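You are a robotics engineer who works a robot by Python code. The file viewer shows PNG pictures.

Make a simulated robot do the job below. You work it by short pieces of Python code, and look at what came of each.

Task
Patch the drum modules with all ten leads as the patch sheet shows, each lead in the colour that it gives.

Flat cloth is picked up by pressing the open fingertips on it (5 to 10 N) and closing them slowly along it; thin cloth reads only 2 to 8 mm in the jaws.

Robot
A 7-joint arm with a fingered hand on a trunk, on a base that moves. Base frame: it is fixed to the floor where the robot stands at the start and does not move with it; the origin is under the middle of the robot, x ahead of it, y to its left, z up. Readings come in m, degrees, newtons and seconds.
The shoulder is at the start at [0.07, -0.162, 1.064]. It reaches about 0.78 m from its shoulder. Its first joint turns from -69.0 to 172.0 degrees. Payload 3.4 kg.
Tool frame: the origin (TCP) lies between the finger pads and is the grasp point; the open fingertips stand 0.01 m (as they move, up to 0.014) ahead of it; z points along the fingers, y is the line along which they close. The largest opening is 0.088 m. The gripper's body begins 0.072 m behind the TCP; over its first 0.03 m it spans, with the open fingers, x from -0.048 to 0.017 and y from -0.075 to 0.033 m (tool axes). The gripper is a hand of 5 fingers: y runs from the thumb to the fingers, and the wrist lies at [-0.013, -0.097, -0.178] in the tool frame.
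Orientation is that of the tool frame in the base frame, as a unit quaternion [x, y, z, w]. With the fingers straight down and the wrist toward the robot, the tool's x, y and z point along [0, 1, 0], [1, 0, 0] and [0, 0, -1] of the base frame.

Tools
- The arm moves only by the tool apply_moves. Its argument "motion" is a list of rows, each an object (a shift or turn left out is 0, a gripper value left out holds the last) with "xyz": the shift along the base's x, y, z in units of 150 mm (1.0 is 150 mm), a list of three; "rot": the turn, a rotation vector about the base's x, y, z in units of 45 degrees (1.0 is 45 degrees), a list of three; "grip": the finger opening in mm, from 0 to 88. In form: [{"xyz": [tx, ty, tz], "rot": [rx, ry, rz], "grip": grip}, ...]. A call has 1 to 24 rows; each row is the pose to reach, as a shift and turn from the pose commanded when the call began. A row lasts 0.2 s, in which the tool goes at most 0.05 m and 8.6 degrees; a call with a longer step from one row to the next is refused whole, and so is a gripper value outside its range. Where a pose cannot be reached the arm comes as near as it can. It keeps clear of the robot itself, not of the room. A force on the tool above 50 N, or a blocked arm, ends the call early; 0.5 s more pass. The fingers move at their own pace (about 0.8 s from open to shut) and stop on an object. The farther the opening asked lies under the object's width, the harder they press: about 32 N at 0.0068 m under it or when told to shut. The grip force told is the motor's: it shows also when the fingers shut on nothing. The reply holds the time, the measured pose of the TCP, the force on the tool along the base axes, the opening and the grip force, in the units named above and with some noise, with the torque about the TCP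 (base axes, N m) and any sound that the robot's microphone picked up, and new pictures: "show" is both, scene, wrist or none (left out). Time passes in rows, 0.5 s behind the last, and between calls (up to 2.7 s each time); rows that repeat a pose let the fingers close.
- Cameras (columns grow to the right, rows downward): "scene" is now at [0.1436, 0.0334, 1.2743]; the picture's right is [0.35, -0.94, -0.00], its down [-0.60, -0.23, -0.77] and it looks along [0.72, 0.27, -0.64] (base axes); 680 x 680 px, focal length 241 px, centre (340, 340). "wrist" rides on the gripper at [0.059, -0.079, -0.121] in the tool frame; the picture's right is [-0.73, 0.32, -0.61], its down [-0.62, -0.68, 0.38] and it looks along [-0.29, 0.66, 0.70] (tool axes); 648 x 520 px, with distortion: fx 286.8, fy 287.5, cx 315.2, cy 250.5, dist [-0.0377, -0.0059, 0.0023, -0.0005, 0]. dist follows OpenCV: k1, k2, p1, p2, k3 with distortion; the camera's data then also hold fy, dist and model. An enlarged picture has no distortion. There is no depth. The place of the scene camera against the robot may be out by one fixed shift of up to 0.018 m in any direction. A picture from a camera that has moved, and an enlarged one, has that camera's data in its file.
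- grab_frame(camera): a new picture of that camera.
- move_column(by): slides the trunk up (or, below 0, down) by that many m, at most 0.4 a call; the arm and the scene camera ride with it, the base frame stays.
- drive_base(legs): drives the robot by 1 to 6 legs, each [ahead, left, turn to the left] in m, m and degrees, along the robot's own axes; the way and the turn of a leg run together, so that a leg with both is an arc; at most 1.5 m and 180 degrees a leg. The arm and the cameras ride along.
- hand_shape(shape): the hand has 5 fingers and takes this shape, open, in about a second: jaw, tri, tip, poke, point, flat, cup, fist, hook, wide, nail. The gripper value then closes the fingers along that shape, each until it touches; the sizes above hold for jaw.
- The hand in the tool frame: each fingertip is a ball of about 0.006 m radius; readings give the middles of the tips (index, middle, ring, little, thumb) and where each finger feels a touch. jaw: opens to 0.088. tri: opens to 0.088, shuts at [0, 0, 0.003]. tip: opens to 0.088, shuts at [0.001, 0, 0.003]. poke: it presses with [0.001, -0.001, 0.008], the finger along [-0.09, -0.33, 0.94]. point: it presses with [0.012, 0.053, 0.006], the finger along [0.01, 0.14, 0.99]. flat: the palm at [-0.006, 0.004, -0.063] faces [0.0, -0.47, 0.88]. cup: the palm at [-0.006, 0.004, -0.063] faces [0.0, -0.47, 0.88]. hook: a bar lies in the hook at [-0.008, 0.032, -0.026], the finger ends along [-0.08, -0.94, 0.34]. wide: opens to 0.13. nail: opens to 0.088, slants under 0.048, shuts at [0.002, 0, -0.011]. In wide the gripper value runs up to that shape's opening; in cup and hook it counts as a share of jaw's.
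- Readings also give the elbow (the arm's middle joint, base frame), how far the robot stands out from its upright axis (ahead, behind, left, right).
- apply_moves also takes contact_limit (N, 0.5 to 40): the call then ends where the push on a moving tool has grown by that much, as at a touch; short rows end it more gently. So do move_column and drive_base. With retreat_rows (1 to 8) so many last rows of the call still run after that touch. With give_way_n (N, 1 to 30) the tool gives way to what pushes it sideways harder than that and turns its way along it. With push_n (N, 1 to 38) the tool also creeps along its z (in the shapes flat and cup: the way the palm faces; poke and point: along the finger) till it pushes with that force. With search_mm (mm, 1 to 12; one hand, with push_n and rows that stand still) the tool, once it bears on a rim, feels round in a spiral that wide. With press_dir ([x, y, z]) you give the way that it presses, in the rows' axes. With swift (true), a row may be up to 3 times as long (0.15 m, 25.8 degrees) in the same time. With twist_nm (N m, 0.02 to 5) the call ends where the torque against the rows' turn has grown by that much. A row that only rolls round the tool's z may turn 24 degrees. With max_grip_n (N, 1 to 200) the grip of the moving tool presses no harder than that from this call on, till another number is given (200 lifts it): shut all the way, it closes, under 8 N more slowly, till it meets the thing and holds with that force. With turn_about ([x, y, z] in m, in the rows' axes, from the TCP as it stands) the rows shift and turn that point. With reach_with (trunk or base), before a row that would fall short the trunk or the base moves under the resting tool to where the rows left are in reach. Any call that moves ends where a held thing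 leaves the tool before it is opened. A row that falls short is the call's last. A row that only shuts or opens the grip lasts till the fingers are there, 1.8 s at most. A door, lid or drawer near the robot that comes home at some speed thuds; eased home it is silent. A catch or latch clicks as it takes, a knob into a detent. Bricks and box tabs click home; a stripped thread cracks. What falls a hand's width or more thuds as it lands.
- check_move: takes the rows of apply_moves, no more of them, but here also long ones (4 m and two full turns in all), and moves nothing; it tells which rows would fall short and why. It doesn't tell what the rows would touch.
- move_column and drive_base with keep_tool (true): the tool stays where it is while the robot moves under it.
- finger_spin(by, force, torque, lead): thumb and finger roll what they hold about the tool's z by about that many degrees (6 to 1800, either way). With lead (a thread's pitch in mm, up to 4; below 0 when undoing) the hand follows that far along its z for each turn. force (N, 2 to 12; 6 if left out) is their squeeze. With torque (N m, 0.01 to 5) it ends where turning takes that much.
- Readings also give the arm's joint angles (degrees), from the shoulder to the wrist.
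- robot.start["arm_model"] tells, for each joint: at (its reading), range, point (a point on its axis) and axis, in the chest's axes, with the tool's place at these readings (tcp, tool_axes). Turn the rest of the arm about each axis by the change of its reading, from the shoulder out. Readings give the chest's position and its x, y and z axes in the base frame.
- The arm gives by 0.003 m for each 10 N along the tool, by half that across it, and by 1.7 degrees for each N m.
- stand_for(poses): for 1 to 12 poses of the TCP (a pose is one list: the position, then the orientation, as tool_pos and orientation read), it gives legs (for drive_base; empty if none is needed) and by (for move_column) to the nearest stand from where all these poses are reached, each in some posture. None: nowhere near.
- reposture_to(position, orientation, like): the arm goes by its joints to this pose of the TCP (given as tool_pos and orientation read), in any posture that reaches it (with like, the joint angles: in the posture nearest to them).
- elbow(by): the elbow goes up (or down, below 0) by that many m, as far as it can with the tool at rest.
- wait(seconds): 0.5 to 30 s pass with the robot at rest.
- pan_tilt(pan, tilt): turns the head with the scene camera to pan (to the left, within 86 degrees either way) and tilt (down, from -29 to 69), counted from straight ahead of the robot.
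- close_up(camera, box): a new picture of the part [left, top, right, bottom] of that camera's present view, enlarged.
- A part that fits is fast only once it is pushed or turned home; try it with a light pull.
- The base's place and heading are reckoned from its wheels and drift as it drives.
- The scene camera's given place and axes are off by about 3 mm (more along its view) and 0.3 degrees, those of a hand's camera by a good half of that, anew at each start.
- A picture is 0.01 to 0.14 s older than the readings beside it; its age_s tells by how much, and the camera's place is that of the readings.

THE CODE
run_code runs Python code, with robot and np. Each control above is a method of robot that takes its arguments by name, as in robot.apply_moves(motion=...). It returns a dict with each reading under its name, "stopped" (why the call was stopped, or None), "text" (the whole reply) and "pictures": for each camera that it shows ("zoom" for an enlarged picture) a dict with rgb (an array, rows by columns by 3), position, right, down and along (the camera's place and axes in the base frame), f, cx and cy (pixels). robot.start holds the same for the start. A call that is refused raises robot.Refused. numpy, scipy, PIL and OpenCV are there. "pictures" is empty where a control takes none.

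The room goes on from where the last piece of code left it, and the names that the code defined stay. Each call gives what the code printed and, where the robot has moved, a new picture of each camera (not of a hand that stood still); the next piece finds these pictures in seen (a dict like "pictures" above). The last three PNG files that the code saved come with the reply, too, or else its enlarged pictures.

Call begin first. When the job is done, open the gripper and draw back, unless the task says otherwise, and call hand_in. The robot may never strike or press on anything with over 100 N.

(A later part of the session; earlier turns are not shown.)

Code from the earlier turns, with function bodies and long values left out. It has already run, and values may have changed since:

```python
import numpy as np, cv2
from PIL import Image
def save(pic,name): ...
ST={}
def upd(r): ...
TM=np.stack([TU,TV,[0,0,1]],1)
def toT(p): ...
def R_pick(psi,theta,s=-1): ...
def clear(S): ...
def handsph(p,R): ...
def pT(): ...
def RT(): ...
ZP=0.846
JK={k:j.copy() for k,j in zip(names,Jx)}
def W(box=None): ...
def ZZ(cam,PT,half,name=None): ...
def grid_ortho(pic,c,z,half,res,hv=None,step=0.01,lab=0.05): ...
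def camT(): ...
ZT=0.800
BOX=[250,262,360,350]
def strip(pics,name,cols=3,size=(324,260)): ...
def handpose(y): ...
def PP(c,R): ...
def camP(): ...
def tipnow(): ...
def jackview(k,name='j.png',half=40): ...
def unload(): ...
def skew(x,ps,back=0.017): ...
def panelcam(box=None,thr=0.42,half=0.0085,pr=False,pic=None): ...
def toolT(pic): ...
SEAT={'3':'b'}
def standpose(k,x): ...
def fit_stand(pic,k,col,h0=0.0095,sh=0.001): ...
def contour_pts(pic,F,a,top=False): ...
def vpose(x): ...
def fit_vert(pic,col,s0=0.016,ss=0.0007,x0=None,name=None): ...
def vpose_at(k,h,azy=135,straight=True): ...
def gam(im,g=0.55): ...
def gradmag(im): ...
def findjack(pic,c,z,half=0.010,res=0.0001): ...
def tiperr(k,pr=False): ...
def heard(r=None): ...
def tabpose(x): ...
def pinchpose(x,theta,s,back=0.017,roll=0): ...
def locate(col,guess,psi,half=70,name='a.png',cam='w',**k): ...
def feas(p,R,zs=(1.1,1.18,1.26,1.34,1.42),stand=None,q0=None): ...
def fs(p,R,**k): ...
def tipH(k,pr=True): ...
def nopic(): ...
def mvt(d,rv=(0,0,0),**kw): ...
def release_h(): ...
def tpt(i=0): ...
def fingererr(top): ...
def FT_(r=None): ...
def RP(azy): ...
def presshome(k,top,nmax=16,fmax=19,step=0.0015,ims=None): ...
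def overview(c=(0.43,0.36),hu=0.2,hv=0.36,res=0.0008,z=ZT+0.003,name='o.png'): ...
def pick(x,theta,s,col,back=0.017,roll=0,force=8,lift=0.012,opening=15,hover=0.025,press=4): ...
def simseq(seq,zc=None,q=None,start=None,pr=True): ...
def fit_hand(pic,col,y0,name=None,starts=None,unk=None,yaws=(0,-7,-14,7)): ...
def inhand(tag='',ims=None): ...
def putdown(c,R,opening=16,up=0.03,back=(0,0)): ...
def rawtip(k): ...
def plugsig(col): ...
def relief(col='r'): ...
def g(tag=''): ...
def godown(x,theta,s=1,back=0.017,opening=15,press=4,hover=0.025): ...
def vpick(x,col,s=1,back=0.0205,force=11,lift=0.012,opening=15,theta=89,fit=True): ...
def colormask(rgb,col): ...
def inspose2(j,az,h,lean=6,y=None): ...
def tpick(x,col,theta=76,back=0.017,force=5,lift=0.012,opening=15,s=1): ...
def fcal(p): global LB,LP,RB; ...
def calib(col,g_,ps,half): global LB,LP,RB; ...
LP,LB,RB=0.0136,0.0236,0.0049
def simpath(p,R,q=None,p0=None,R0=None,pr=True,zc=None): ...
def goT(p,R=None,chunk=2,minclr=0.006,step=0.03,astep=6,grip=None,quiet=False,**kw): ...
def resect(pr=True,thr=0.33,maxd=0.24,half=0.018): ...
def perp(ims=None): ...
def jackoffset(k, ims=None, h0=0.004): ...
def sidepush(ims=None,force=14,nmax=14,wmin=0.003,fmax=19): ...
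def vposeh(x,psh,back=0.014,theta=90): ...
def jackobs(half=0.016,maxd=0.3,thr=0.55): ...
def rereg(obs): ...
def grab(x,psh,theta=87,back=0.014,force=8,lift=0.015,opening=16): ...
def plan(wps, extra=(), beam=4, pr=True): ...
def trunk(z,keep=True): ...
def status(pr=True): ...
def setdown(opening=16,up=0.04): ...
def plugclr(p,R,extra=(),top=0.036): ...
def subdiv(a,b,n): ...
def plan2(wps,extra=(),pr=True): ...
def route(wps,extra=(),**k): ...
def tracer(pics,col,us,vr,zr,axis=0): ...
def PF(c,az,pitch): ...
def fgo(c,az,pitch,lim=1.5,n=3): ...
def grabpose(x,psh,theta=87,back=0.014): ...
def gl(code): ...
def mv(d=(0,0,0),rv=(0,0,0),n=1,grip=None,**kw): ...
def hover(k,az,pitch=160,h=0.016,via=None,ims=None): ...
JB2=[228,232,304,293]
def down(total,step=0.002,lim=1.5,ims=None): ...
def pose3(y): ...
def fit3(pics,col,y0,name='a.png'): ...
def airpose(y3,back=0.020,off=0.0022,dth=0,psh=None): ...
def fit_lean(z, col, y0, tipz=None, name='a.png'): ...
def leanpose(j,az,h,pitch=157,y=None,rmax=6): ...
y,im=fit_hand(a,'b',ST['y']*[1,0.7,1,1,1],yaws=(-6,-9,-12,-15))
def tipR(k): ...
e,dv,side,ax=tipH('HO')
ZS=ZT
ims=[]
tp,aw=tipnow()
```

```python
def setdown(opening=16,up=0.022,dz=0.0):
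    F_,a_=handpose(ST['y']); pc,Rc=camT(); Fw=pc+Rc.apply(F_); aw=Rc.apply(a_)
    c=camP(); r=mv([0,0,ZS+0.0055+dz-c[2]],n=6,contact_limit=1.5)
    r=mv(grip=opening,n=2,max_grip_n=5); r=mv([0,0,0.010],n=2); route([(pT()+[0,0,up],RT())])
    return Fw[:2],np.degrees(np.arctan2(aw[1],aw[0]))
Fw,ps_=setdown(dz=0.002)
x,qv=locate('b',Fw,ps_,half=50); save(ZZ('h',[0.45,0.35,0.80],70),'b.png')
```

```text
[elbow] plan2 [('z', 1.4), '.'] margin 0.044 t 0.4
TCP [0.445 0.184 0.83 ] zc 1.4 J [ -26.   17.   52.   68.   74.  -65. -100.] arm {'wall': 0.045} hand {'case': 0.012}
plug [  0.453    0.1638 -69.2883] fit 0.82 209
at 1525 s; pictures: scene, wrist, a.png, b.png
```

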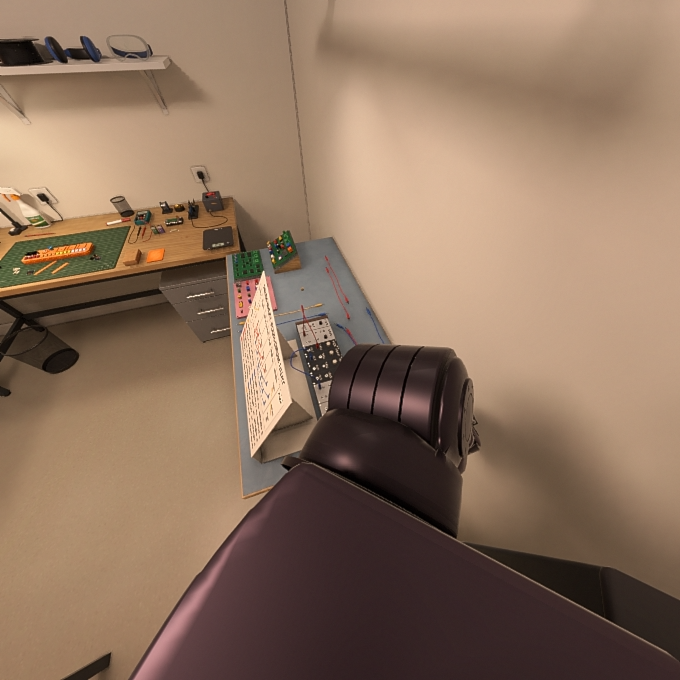

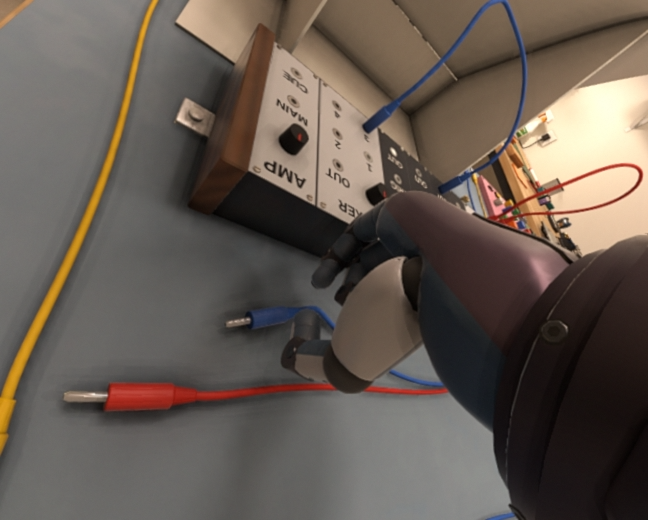

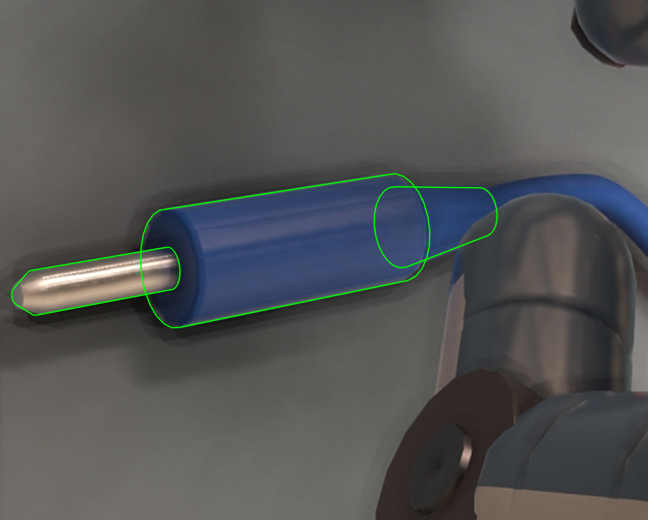

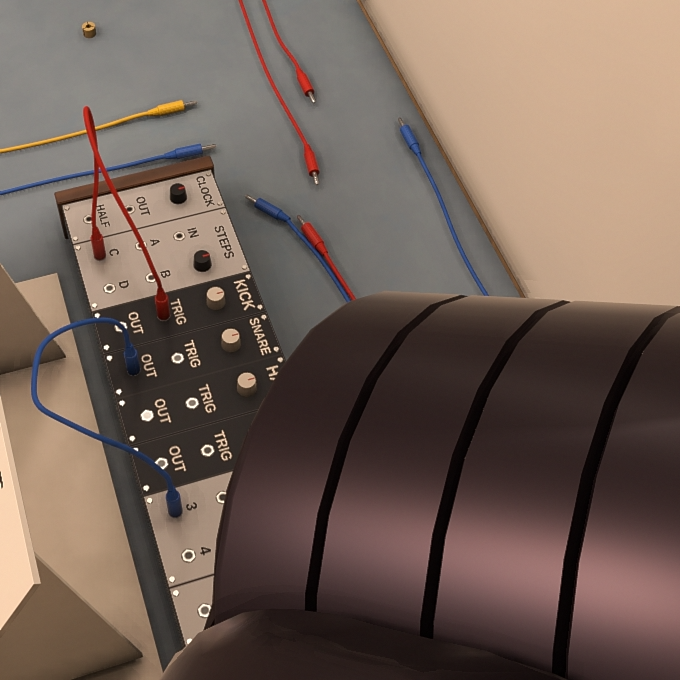

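```python
for ps_,t_ in ((-72,85),(-78,85),(-78,82),(-84,85)):
    pp,Rp=pinchpose(skew(x,ps_,0.019),t_,1,back=0.019); print(ps_,t_); simseq([('z',1.33),(pp+[0,0,0.025],Rp),(pp-[0,0,0.004],Rp)])
nopic()
```

```text
-72 85
z 1.33 [-34.  16.  55.  87.  74. -71. -85.] err 0.0000 {'wall': 0.042}
[0.446 0.182 0.82 ] [ -33.   39.   31.   67.   89.  -81. -112.] err 0.0000 arm {'wall': 0.021} hand {'wall': 0.029, 'table': 0.024, 'case': 0.006}
[0.446 0.182 0.791] [ -27.   39.   27.   58.   88.  -80. -118.] err 0.0000 arm {'wall': 0.027} hand {'table': -0.005, 'case': 0.003}
-78 85
z 1.33 [-34.  16.  55.  87.  74. -71. -85.] err 0.0000 {'wall': 0.042}
[0.446 0.183 0.82 ] [ -33.   36.   35.   68.   87.  -81. -108.] err 0.0000 arm {'wall': 0.024} hand {'wall': 0.028, 'table': 0.024, 'case': 0.005}
[0.446 0.183 0.791] [ -27.   36.   32.   59.   86.  -79. -114.] err 0.0000 arm {'wall': 0.03} hand {'table': -0.005, 'case': 0.002}
-78 82
z 1.33 [-34.  16.  55.  87.  74. -71. -85.] err 0.0000 {'wall': 0.042}
[0.446 0.182 0.82 ] [ -32.   39.   32.   66.   89.  -81. -107.] err 0.0000 arm {'wall': 0.023} hand {'wall': 0.028, 'table': 0.024, 'case': 0.005}
[0.446 0.182 0.791] [ -26.   38.   28.   57.   88.  -80. -113.] err 0.0000 arm {'wall': 0.029} hand {'table': -0.005, 'case': 0.002}
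-84 85
z 1.33 [-34.  16.  55.  87.  74. -71. -85.] err 0.0000 {'wall': 0.042}
[0.446 0.183 0.82 ] [ -32.   33.   40.   70.   84.  -81. -104.] err 0.0000 arm {'wall': 0.029} hand {'wall': 0.027, 'table': 0.024, 'case': 0.005}
[0.446 0.183 0.791] [ -28.   33.   37.   61.   83.  -79. -110.] err 0.0000 arm {'wall': 0.032} hand {'table': -0.005, 'case': 0.002}
at 1525 s; pictures: n.png
```

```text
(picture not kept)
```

```python
trunk(1.35)
vpick(skew(x,-74,0.019),'b',back=0.019,force=6,theta=84)
c0=camP(); ims=[]
route([PP(c0+[0,0,0.012],R_pick(-76,90,1)),PP([0.42,0.21,0.885],R_pick(-78,108,1))],step=0.02,astep=5); inhand('a',ims); g('')
route([PP([0.35,0.27,0.915],R_pick(-62,145,1))],step=0.02,astep=5); inhand('b',ims); g(''); ims.append(W())
strip(ims,'a.png',cols=3,size=(430,345))
```

```text
TCP [0.446 0.182 0.82 ] zc 1.35 J [ -29.   38.   30.   62.   87.  -81. -113.] arm {'wall': 0.032} hand {'case': 0.006}
down: err mm [-0.9  0.1  0.5] F [-0.7, -0.8, 5.2]
lift w 5.3 N 5.9 Fz 0.6 tips [ 3.3  6.9 -9.9] [  2.1 -10.6 -12.1] t [  3.3   2.5 -10. ] [  3.   -5.9 -10.8]
in hand [-74.3  -0.1  20.6  -0.3  -2. ] off [-0.1 -0.6  0.4] 172
plan2 ['.', ('z', 1.43), '.'] margin 0.02 t 3.8
TCP [0.418 0.214 0.875] zc 1.43 J [ -18.   17.   58.   67.   66.  -81. -134.] arm {} hand {}
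a hand [-85.5  -3.8  20.9  -2.4  -2.1] q 256 grip 0.004 6.0
 w 4.0 N 6.0 Fz -0.1 tips [  3.4   6.6 -10.1] [  2.4 -10.9 -12.1] t [  3.7   3.1 -10.3] [  2.6  -6.  -10.4]
plan2 [('z', 1.36), '.'] margin 0.058 t 0.4
TCP [0.345 0.28  0.91 ] zc 1.36 J [ -22.   18.   52.   80.   93.  -74. -159.] arm {} hand {}
b hand [-84.5  -0.4  20.8  -2.5  -2.3] q 180 grip 0.0043 5.7
 w 4.3 N 5.7 Fz 0.2 tips [  2.9   5.6 -11.2] [  2.6 -11.1 -11.3] t [ 2.7  1.9 -9.6] [  3.1  -7.3 -10. ]
at 1560 s; pictures: scene, wrist, pick.png, a.png
```

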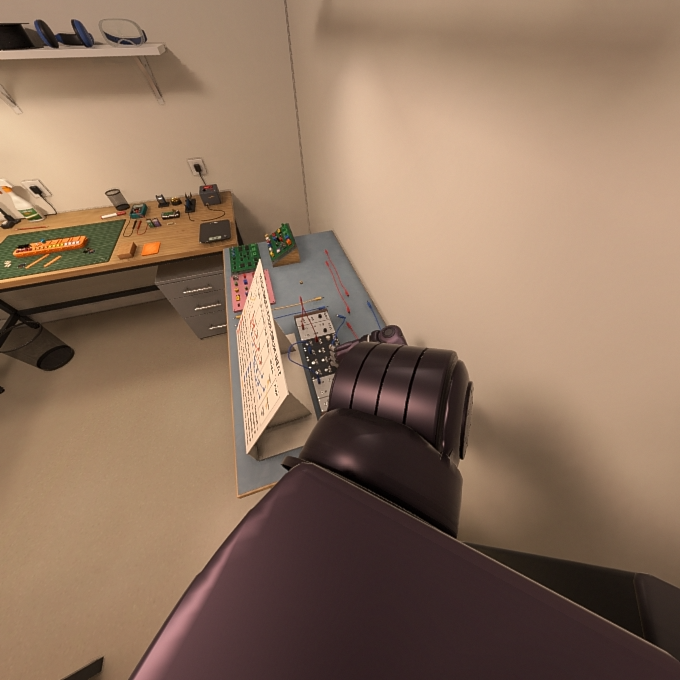

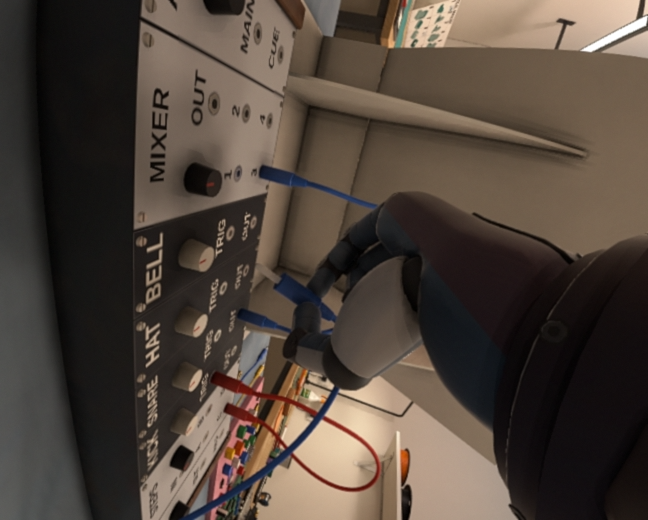

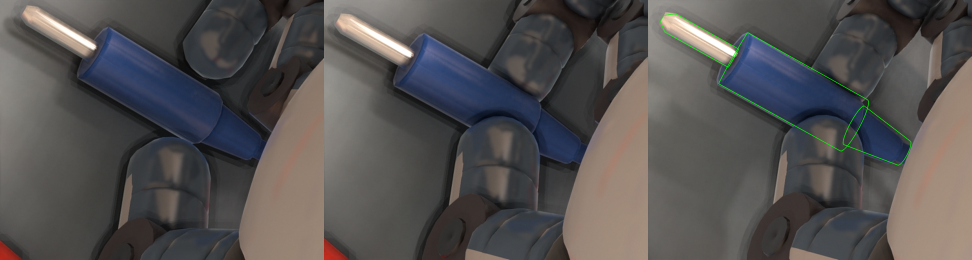

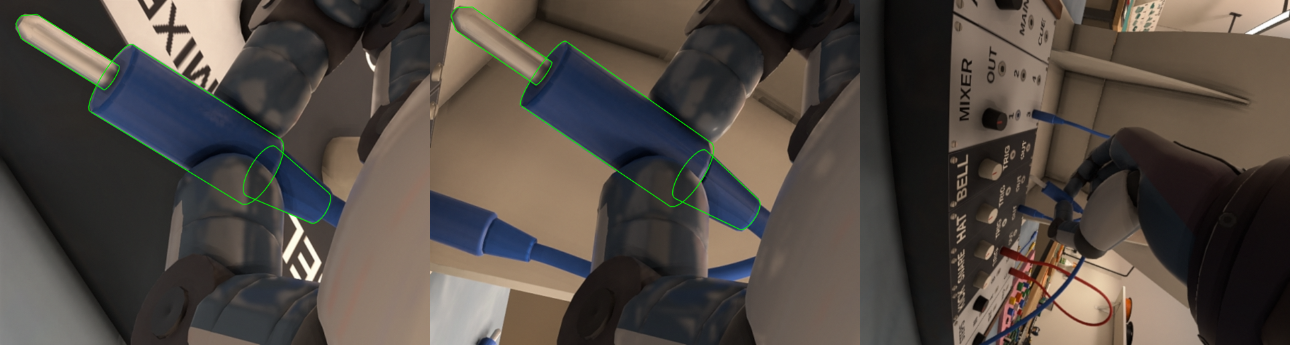

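```python
def mvs(d,lim=1.5,n=2,hold=1,**kw):
    d=TM@np.array(d,float); rows=[{'xyz':(d*min(i,n)/n/0.15).tolist()} for i in range(1,n+hold+1)]
    if lim: kw['contact_limit']=lim
    return upd(robot.apply_moves(motion=rows,**kw))
def tipH2(k):
    q,n=resect(False); pc,Rc=toolT(q); F,a=handpose(ST['y']); e=pc+Rc.apply(F+a*LP)-[*JK[k],ZP]; raw=rawtip(k)
    if n>=3 or 'reg' not in ST: ST['reg']=e-raw
    elif n<2: e=raw+ST['reg']
    dv=np.r_[JK[k]-toT(q['position'])[:2],0]; dv/=np.linalg.norm(dv); side=np.cross([0,0,1],dv)
    print('tip',(e*1000).round(1),'depth',round(e@dv*1000,1),'side',round(e@side*1000,1),'n',n,'reg',(ST['reg']*1000).round(1),'axis',np.degrees(Rc.apply(a)[:2]).round(1),'camz',round((toT(q['position'])[2]-ZP)*1000)); return e,dv,side,Rc.apply(a)
tipH=tipH2
def align(k,bias=0.0005,h=0.0035):
    e,dv,side,ax=tipH(k)
    for hh in (0.008,h,h):
        d=-e+[0,0,hh]+dv*bias
        if hh==h and np.hypot(*d[:2])<0.0005 and abs(d[2])<0.0012: break
        r=mvs(d); inhand(); e,dv,side,ax=tipH(k)
    return e,dv,side,ax
ST.pop('reg',None); ims=[]
e,dv,side,ax=hover('HO',128,160,h=0.016,ims=ims)
e,dv,side,ax=align('HO'); jackview('HO',half=30); g('')
```

```text
clr {'3': 0.0159} 0.01
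plan2 [('z', 1.22), '.'] margin 0.051 t 1.4
TCP [0.267 0.317 0.895] zc 1.22 J [ -18.   23.   50.   94.  100.  -75. -154.] arm {} hand {}
hover hand [-84.9  -0.4  20.4  -2.9  -2.5] q 172 grip 0.0042 5.8
tip [-1.1  0.2 16.1] depth 1.1 side 0.1 n 8 reg [ 2.1  1.2 -0.4] axis [  9.  -11.6] camz 33
tip [-1.1  0.2 16.1] depth 1.1 side 0.1 n 8 reg [ 2.1  1.2 -0.4] axis [  9.  -11.6] camz 33
 hand [-85.   -0.8  20.5  -2.6  -2.7] q 184 grip 0.0042 5.4
tip [-0.2 -0.6  8.2] depth 0.0 side 0.6 n 5 reg [ 0.6 -0.8 -1.6] axis [  9.4 -11.5] camz 25
 hand [-84.6  -0.5  20.4  -2.9  -2.5] q 178 grip 0.0042 5.8
tip [-1.5  0.4  3.1] depth 1.5 side 0.1 n 3 reg [ 1.8 -0.3 -0.4] axis [  8.8 -11.5] camz 20
 hand [-85.   -0.8  20.5  -2.8  -2.6] q 180 grip 0.0042 6.0
tip [-1.1  0.3  3.1] depth 1.1 side 0.1 n 4 reg [ 1.6 -0.3 -0.4] axis [  9.3 -11.5] camz 20
 w 4.2 N 6.0 Fz 0.1 tips [ 2.7  5.9 -9.7] [  1.8 -11.4 -11.9] t [  2.8   2.2 -10.2] [  0.8  -7.4 -10.4]
at 1572 s; pictures: scene, wrist, j.png
```

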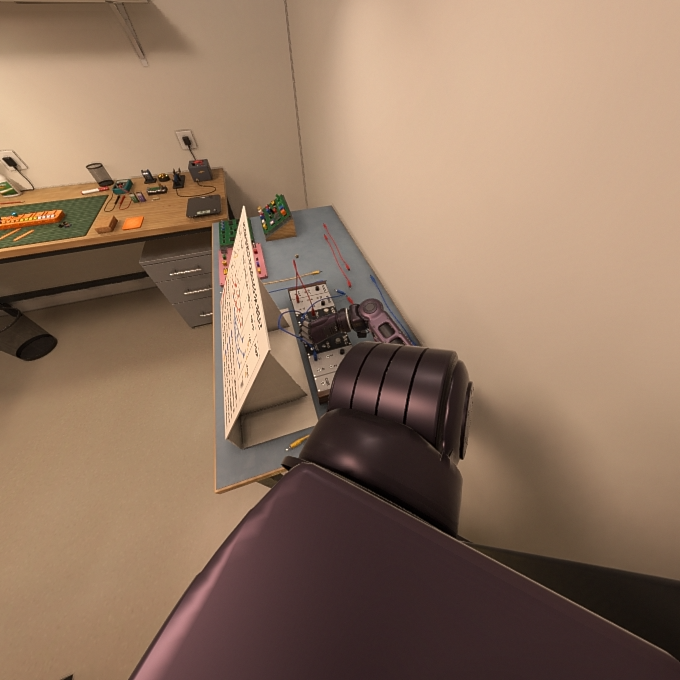

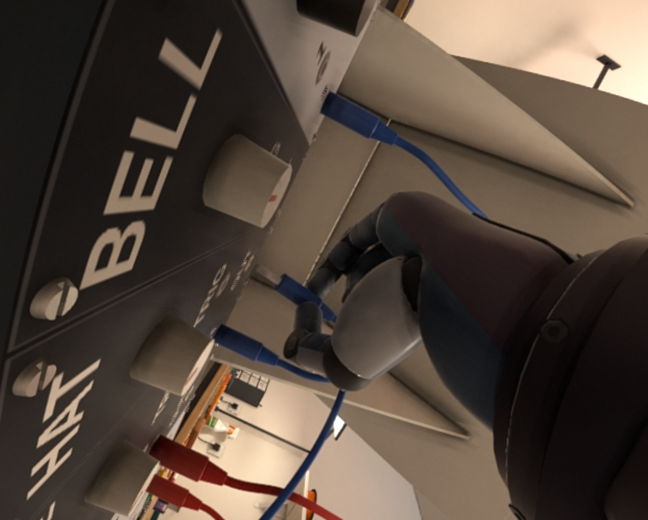

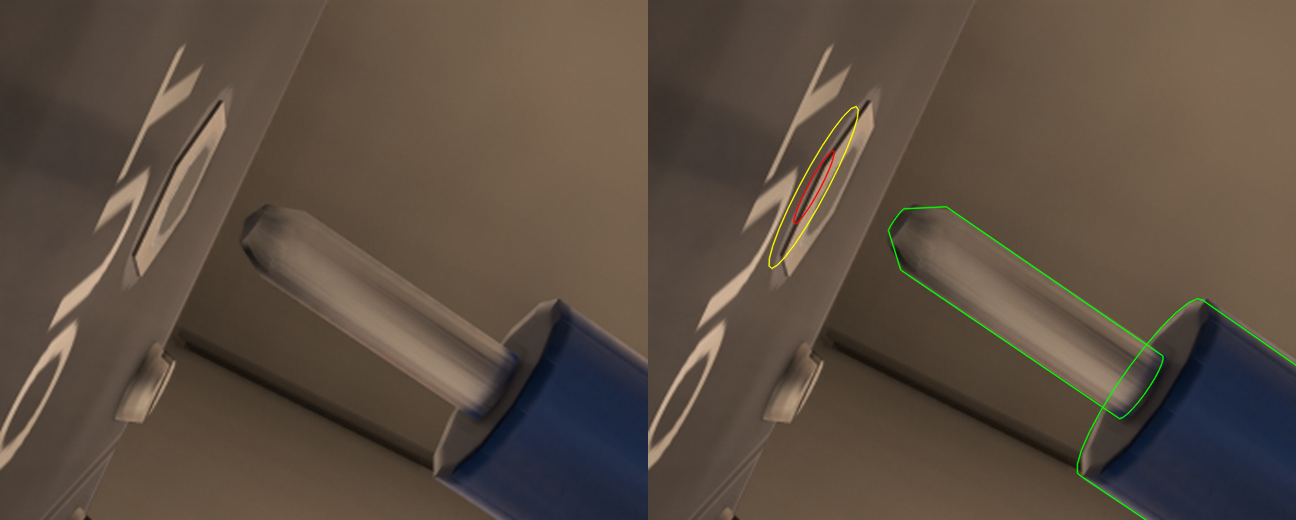

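```python
ims=[]
r,d=down(0.0052,step=0.0013,lim=1.2,ims=None); ims.append(W(JB2)); inhand('',ims); print((tipR('HO')*1000).round(1))
tp,aw=tipnow(); dxy=np.r_[aw[:2]*(ST['y'][2]+LP),0]; print(dxy)
for i in range(4):
    r=mv(dxy/4+[0,0,-0.0001],n=2); print(FT_().round(1),r['grip_width']); 
    if i%2: ims.append(W(JB2))
inhand('',ims); tp,aw=tipnow(); print((tipR('HO')*1000).round(1),np.degrees(aw[:2])); g(''); strip(ims,'a.png')
```

```text
1.3 [0.4, -0.1, 0.7] None 0.0042 | 2.6 [-1.0, 0.1, 0.4] None 0.0042 | 3.9 [1.2, -0.8, 0.5] None 0.0042 | 5.2 [-0.3, 0.3, 0.6] None 0.0042 | 
 hand [-84.1  -0.3  20.2  -3.5  -2.1] q 184 grip 0.0042 6.0
[-1.3 -0.1 -1.1]
[ 0.0049 -0.0065  0.    ]
[0.4 0.6 0.5] 0.0042
[-0.6 -0.3  0.7] 0.0039
[-0.5  0.9  1. ] 0.0038
[ 0.2  0.4 -0.8] 0.0038
 hand [-72.3  -1.9  20.8  -2.9  -2.3] q 200 grip 0.0038 6.4
[ 0.7 -1.7 -1.7] [ 2.4024 -0.7485]
 w 3.8 N 6.4 Fz -0.8 tips [ 2.7  5.9 -9.7] [  3.2 -11.1 -11.3] t [ 1.9  1.9 -9.3] [ 3.5 -7.  -9.4]
at 1578 s; pictures: scene, wrist, a.png
```

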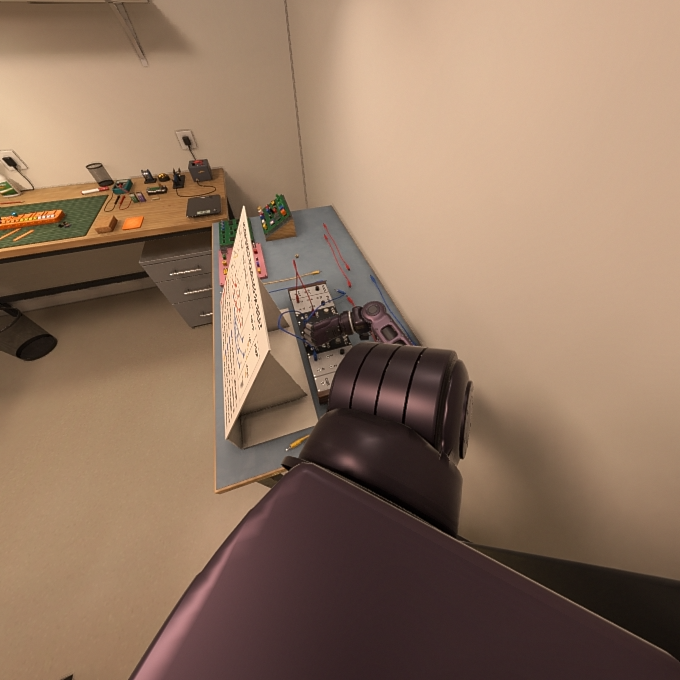

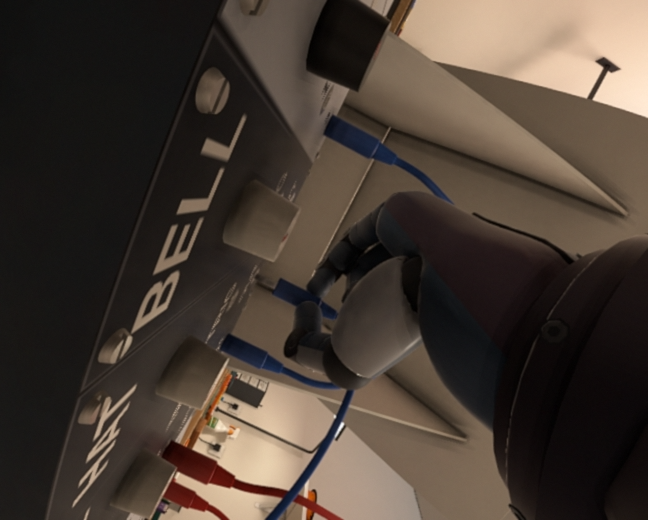

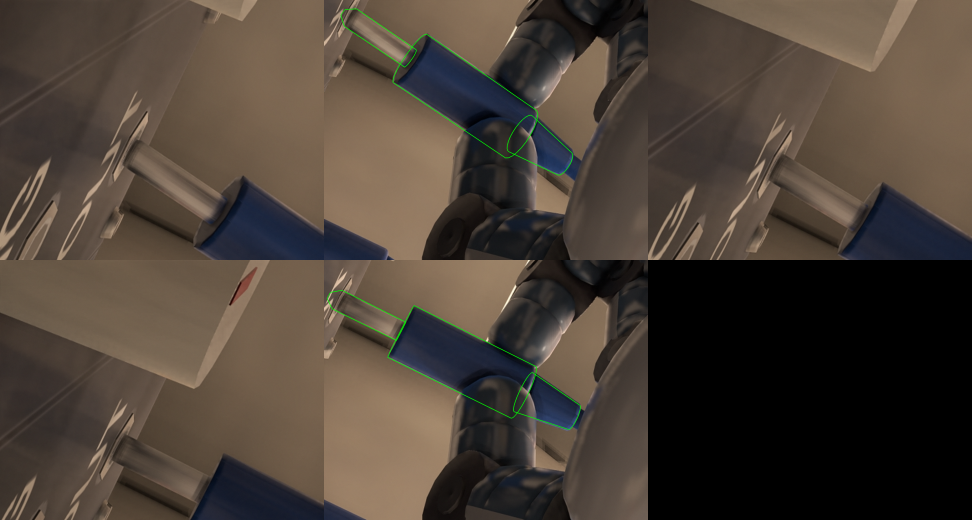

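```python
ims=[]
for i in range(5):
    r=mv([0,0,-0.0015],n=2); print(i,FT_().round(1),r['grip_width'],r['grasp_force'],heard(),(np.array(r['fingertips'])[[0,4],0]*1000).round(1)); ims.append(W(BOX))
    if r['force'][2]>5.5 or r['grip_width']<0.003 or heard(): break
inhand('',ims); print((tipR('HO')*1000).round(1)); g(''); strip(ims,'a.png')
```

```text
0 [-1.1  0.5  1.6] 0.0038 6.6 [] [2.7 2. ]
1 [-0.9  0.5  3.7] 0.0038 5.9 [] [2.7 2. ]
2 [-0.2  0.5  3.8] 0.0038 5.8 [] [2.7 2. ]
3 [0.4 0.4 1.9] 0.0038 6.4 [] [2.7 2. ]
4 [ 0.8 -0.3  4.2] 0.0038 5.8 [] [2.7 2. ]
 hand [-71.2   0.   18.6  -4.   -2. ] q 144 grip 0.0038 5.8
[-1.2  0.4 -7.7]
 w 3.8 N 5.8 Fz 4.2 tips [ 2.7  5.9 -9.7] [  2.  -11.4 -10.4] t [ 1.2  2.7 -8.1] [ 1.5 -7.1 -9.2]
at 1582 s; pictures: scene, wrist, a.png
```

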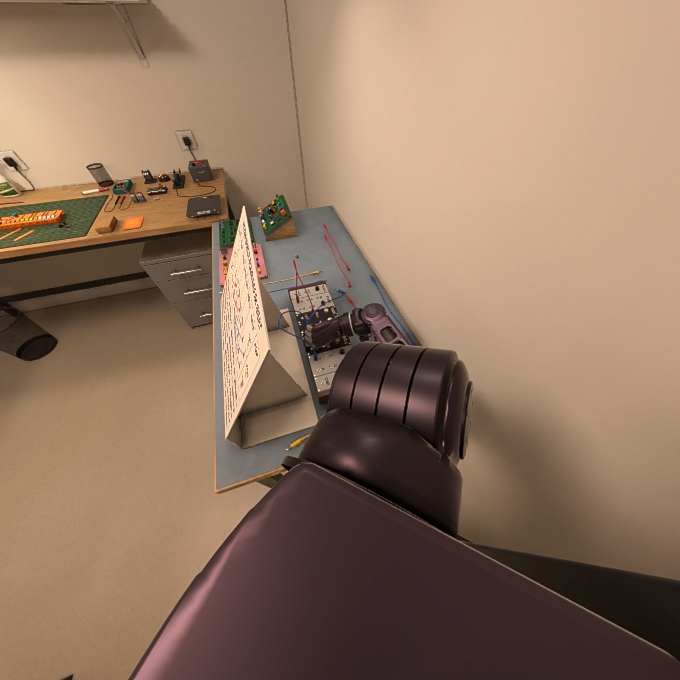

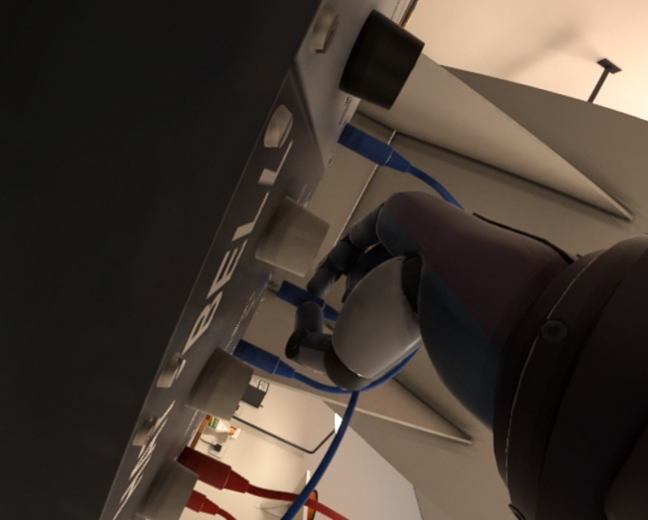

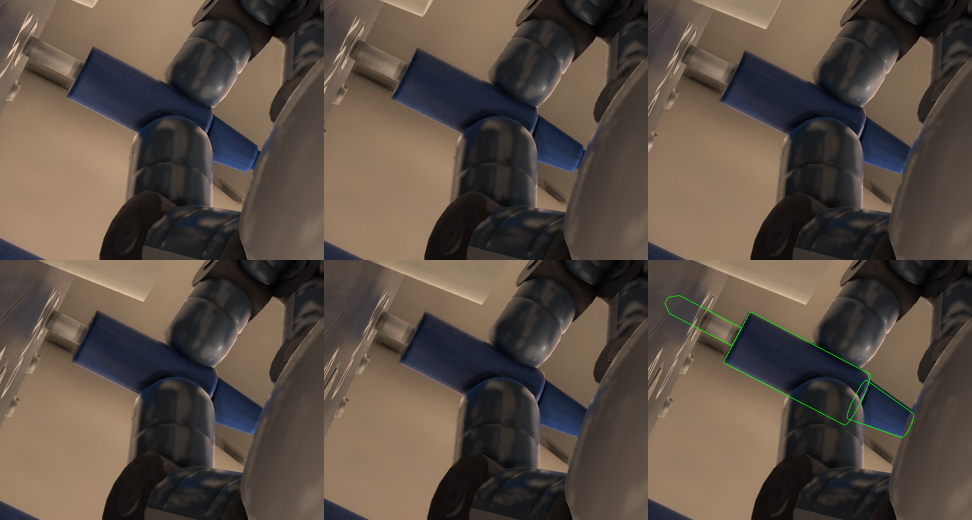

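```python
def midtips():
    pc,Rc=camT(); ft=np.array(ST['r']['fingertips']); return pc+Rc.apply((ft[0]+ft[4])/2)+ST['reg']
def torelief(k,hf,ims=None,out=0.0012):
    hz=RT().apply([0,0,1]); hz[2]=0; hz/=np.linalg.norm(hz)
    r=mv(grip=10.5,n=3); d=np.r_[JK[k],ZP+hf+0.0268]-hz*out-midtips()
    r=mvs([0,0,d[2]],lim=0,n=3); tipH(k); d=np.r_[JK[k],ZP+hf+0.0268]-hz*out-midtips(); print('shift',(d*1000).round(1))
    r=mvs(d,lim=0); ST['y']=np.array([-70,-2,0.027,-0.002,-0.001]); perp(ims)
hf=LP+tipR('HO')[2]; ims=[]
torelief('HO',hf,ims); strip(ims,'a.png',cols=1,size=(648,520))
```

```text
tip [-2.   1.4 -0.4] depth 2.3 side -0.6 n 2 reg [ 1.6 -0.3 -0.4] axis [ 0.3 -1.2] camz 15
shift [1.  0.8 1.8]
 hand [-73.9  -2.6  27.4  -3.2  -0.7] q 161 grip 0.0103 0.1
outward offset mm 3.7 back 26.5
at 1587 s; pictures: scene, wrist, a.png
```

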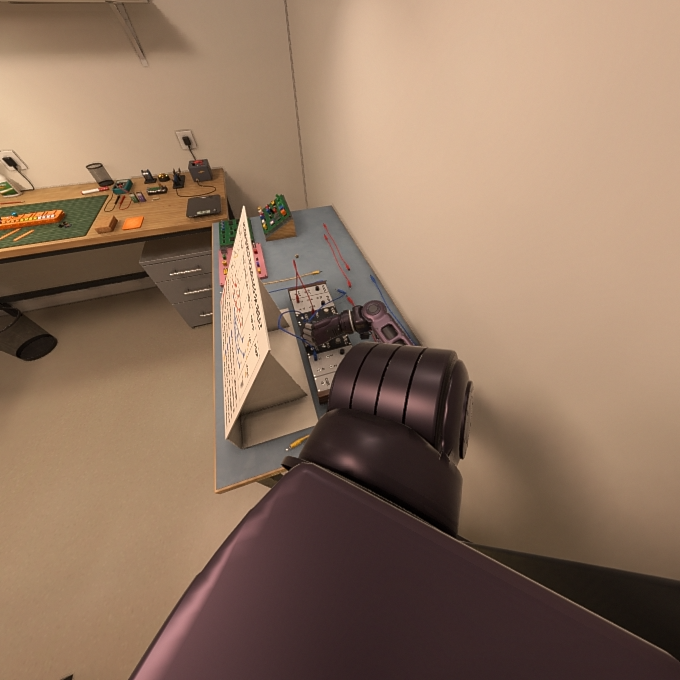

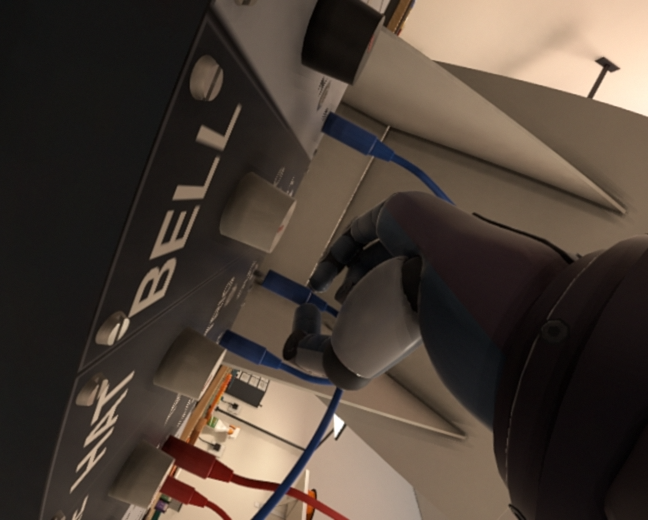

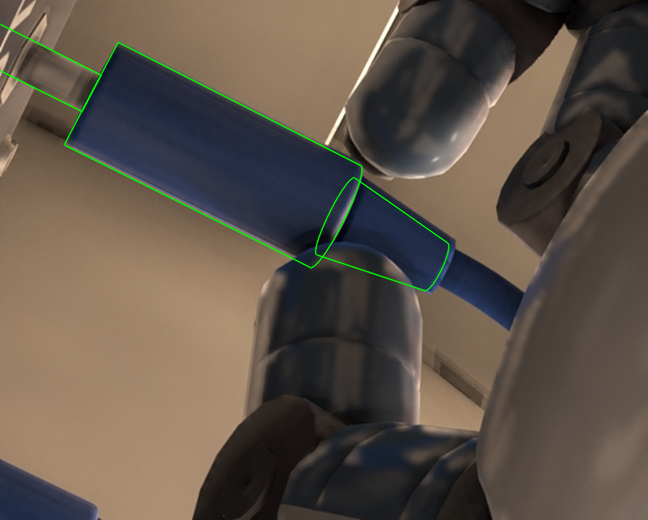

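```python
def hzv():
    h_=RT().apply([0,0,1]); h_[2]=0; return h_/np.linalg.norm(h_)
ims=[]; r=mvs(hzv()*0.001+[0,0,0.0004],lim=0)
r=mv(grip=0,n=6,max_grip_n=5); g('shut'); perp(ims)
ok=sidepush(force=6.5,wmin=0.0005); ims.append(W(BOX)); print(ok); unload(); strip(ims,'a.png',cols=2,size=(486,390))
```

```text
shut w 4.8 N 5.3 Fz 0.3 tips [  3.3   7.4 -11.2] [  2.3  -8.9 -12. ] t [  4.5   3.3 -11.8] [  3.6  -3.  -11. ]
 hand [-73.4  -3.2  28.   -0.3  -0.3] q 182 grip 0.0048 5.3
outward offset mm 1.2 back 27.4
firm w 3.6 N 6.9 Fz 0.2 tips [  2.8   7.1 -10.2] [  2.3  -8.9 -12. ] t [  4.4   2.8 -10.7] [  2.8  -4.4 -10.6]
0 [1.2 0.6 3. ] 0.0036 6.5 [] | 1 [0.1 0.1 4.8] 0.0036 6.9 [] | 2 [-1.   0.4  5.4] 0.0036 7.3 [] | 3 [-0.  -0.2  7. ] 0.0036 6.7 [] | 4 [-0.1 -0.5  8.7] 0.0036 6.8 [] | 5 [0.6 0.4 7.1] 0.0037 6.6 ['heard: snap'] | 
True
unloaded [0.1, 0.5, 0.4]
at 1596 s; pictures: scene, wrist, a.png
```

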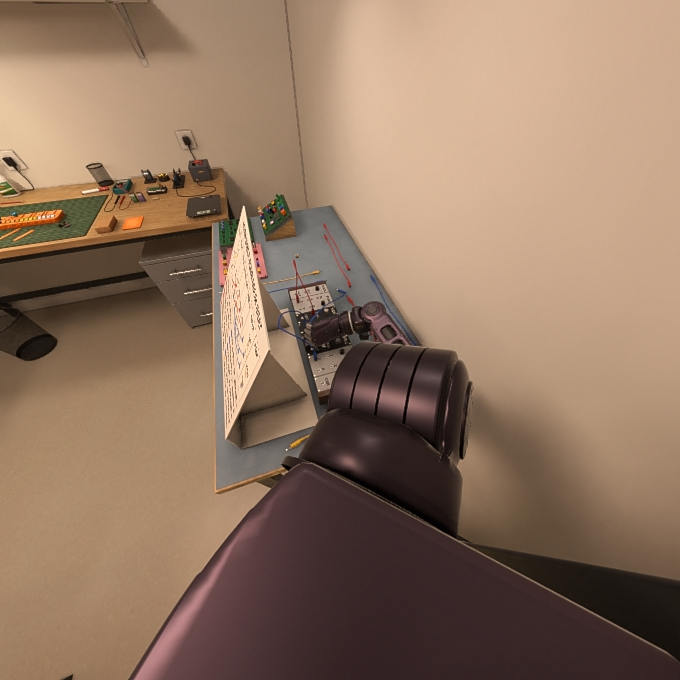

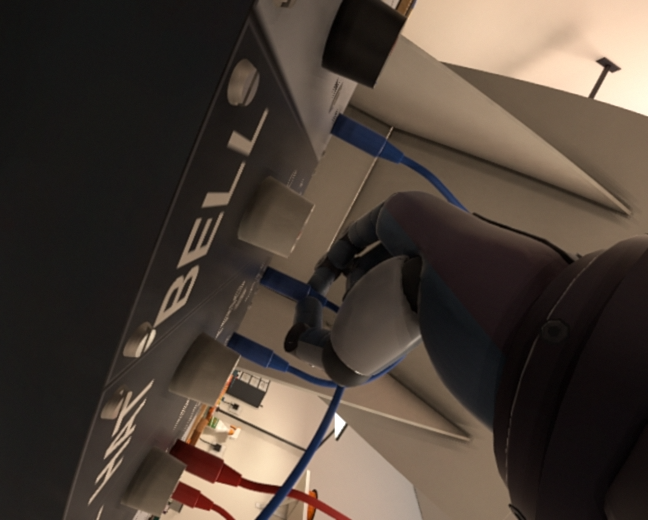

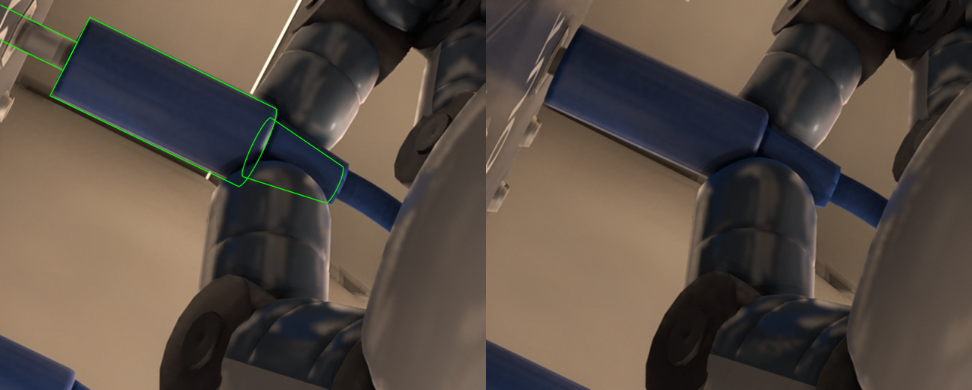

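```python
ims=[W([235,255,285,295])]
def firmhome(fmax=10.5,n=7,ims=None):
    for i in range(n):
        r=mv([0,0,-0.0012],n=2); print(FT_().round(1),r['grip_width'],heard(),end=' | ')
        if r['force'][2]>fmax or r['grip_width']<0.0005 or r['grip_width']>0.0048: break
    print()
    if ims is not None: ims.append(W([235,255,285,295]))
    unload()
firmhome(ims=ims); ims.append(W([235,255,285,295])); strip(ims,'a.png',cols=3,size=(430,345))
```

```text
[-0.5  1.3 -0.3] 0.003 [] | [0.6 1.1 2.8] 0.003 [] | [ 0.2 -0.1  4.8] 0.003 [] | [0.7 0.9 7.5] 0.003 [] | [0.1 0.1 6.6] 0.0031 [] | [0.2 1.3 8.6] 0.0031 [] | [ 0.9  1.3 10.4] 0.0037 [] | 
unloaded [0.2, 1.2, 0.7]
at 1601 s; pictures: scene, wrist, a.png
```

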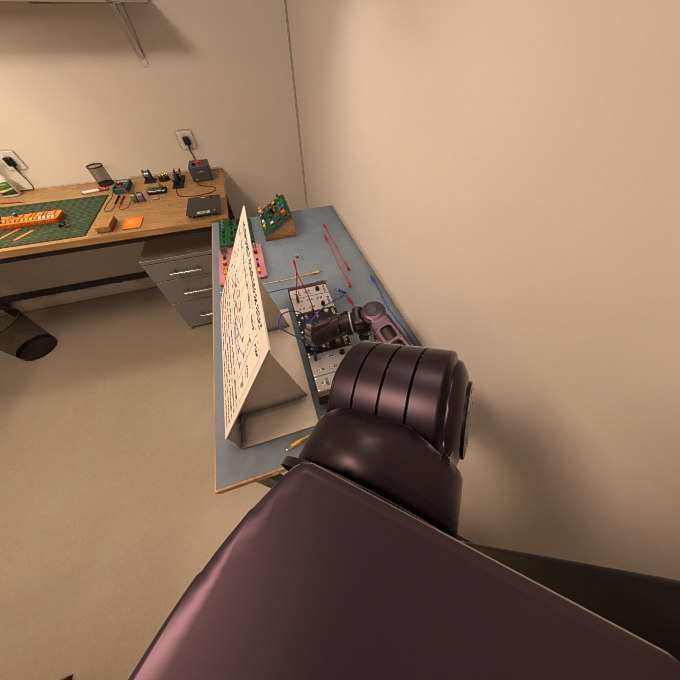

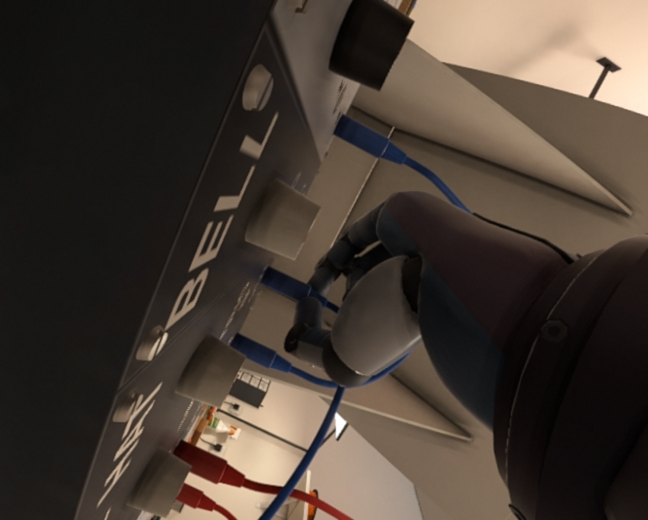

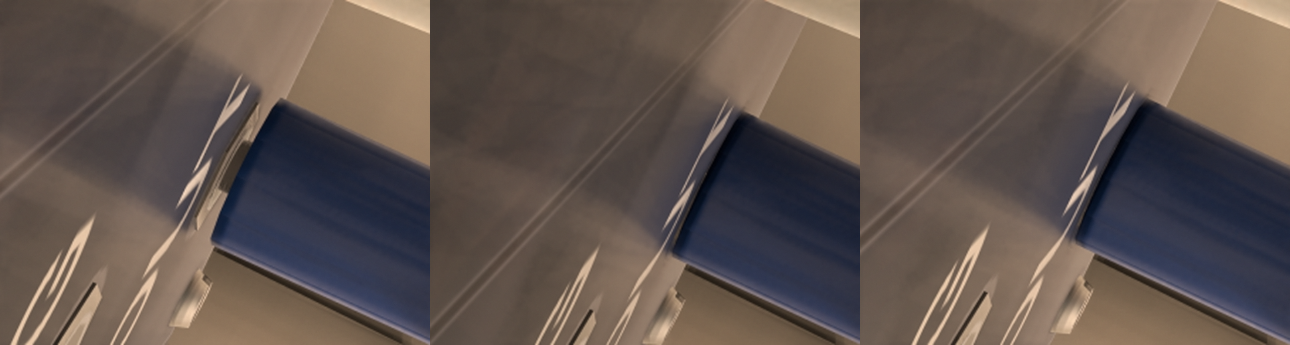

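```python
SEAT['HO']='b'
r=mv(grip=20,n=2,max_grip_n=5)
r=mv(-hzv()*0.014+[0.002,0,0.006],n=3,contact_limit=3); print(r['stopped'],FT_())
ims=[ZZ('w',[*JK[k],ZP+0.004],22) for k in ('3','SO','KT','C','HO')]
r=mv([0.02,-0.012,0.012],n=3,contact_limit=3); print(r['stopped'],FT_())
ims+=[ZZ('w',[*JK[k],ZP+0.004],22) for k in ('3','SO','KT','C')]
strip(ims,'a.png',cols=3,size=(400,320))
```

```text
None [ 0.8858 -0.188   0.6   ]
None [-0.2089 -0.0799  0.7   ]
at 1606 s; pictures: scene, wrist, a.png
```

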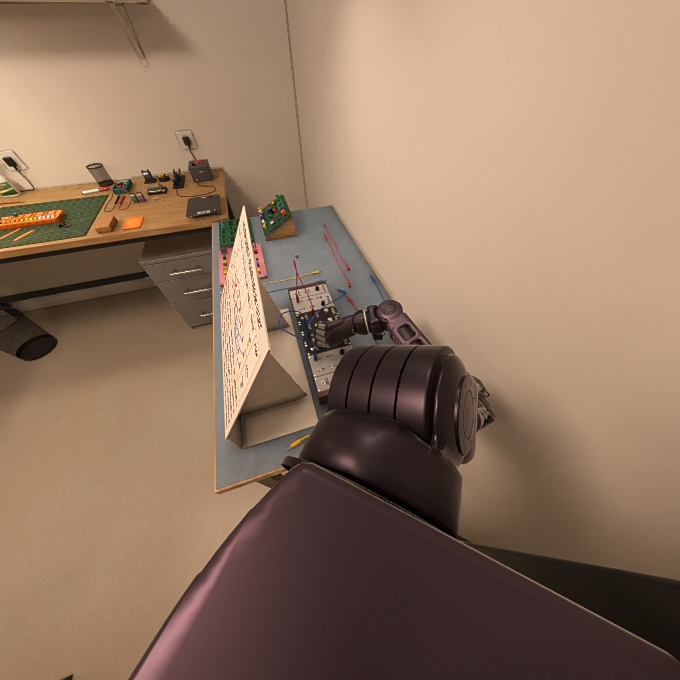

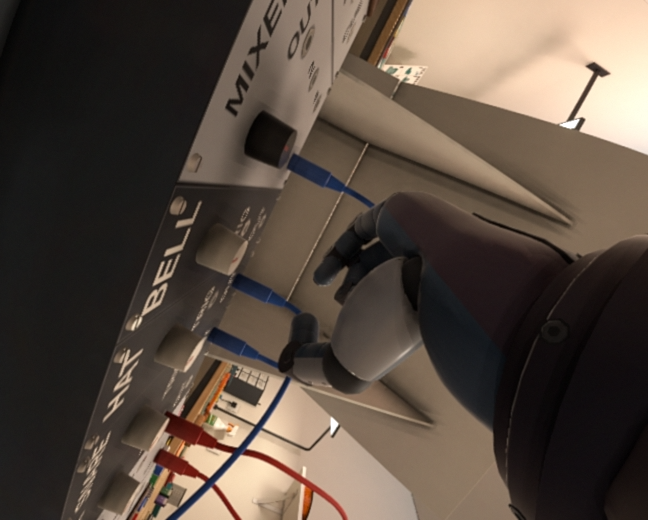

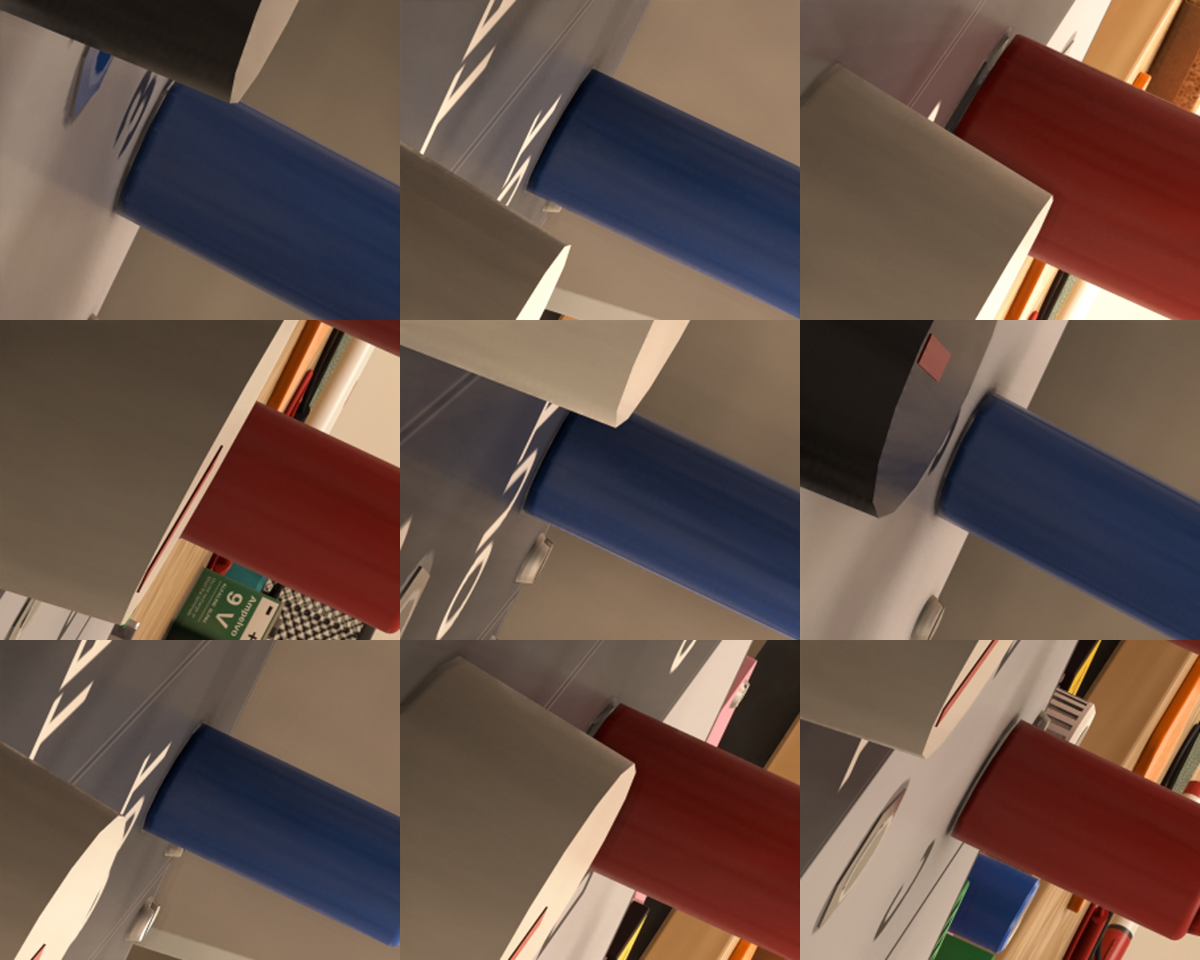

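```python
mv(grip=16,max_grip_n=5)
route([PP([0.355,0.26,0.925],R_pick(-62,145,1)),PP([0.43,0.30,0.93],R_pick(-110,105,1)),PP([0.455,0.44,0.90],R_pick(-170,92,1))])
a=ZZ('w',[0.45,0.46,0.805],150); Image.fromarray(grid_ortho(a,[0.45,0.45],ZT+0.004,0.08,0.00025,hv=0.1)).save('a.png')
```

```text
plan2 [('z', 1.29), '.', '.', '.'] margin 0.054 t 9.0
TCP [0.458 0.44  0.887] zc 1.29 J [ -1.  36.  53.  69.  32. -62. -20.] arm {} hand {}
at 1627 s; pictures: scene, wrist, a.png
```

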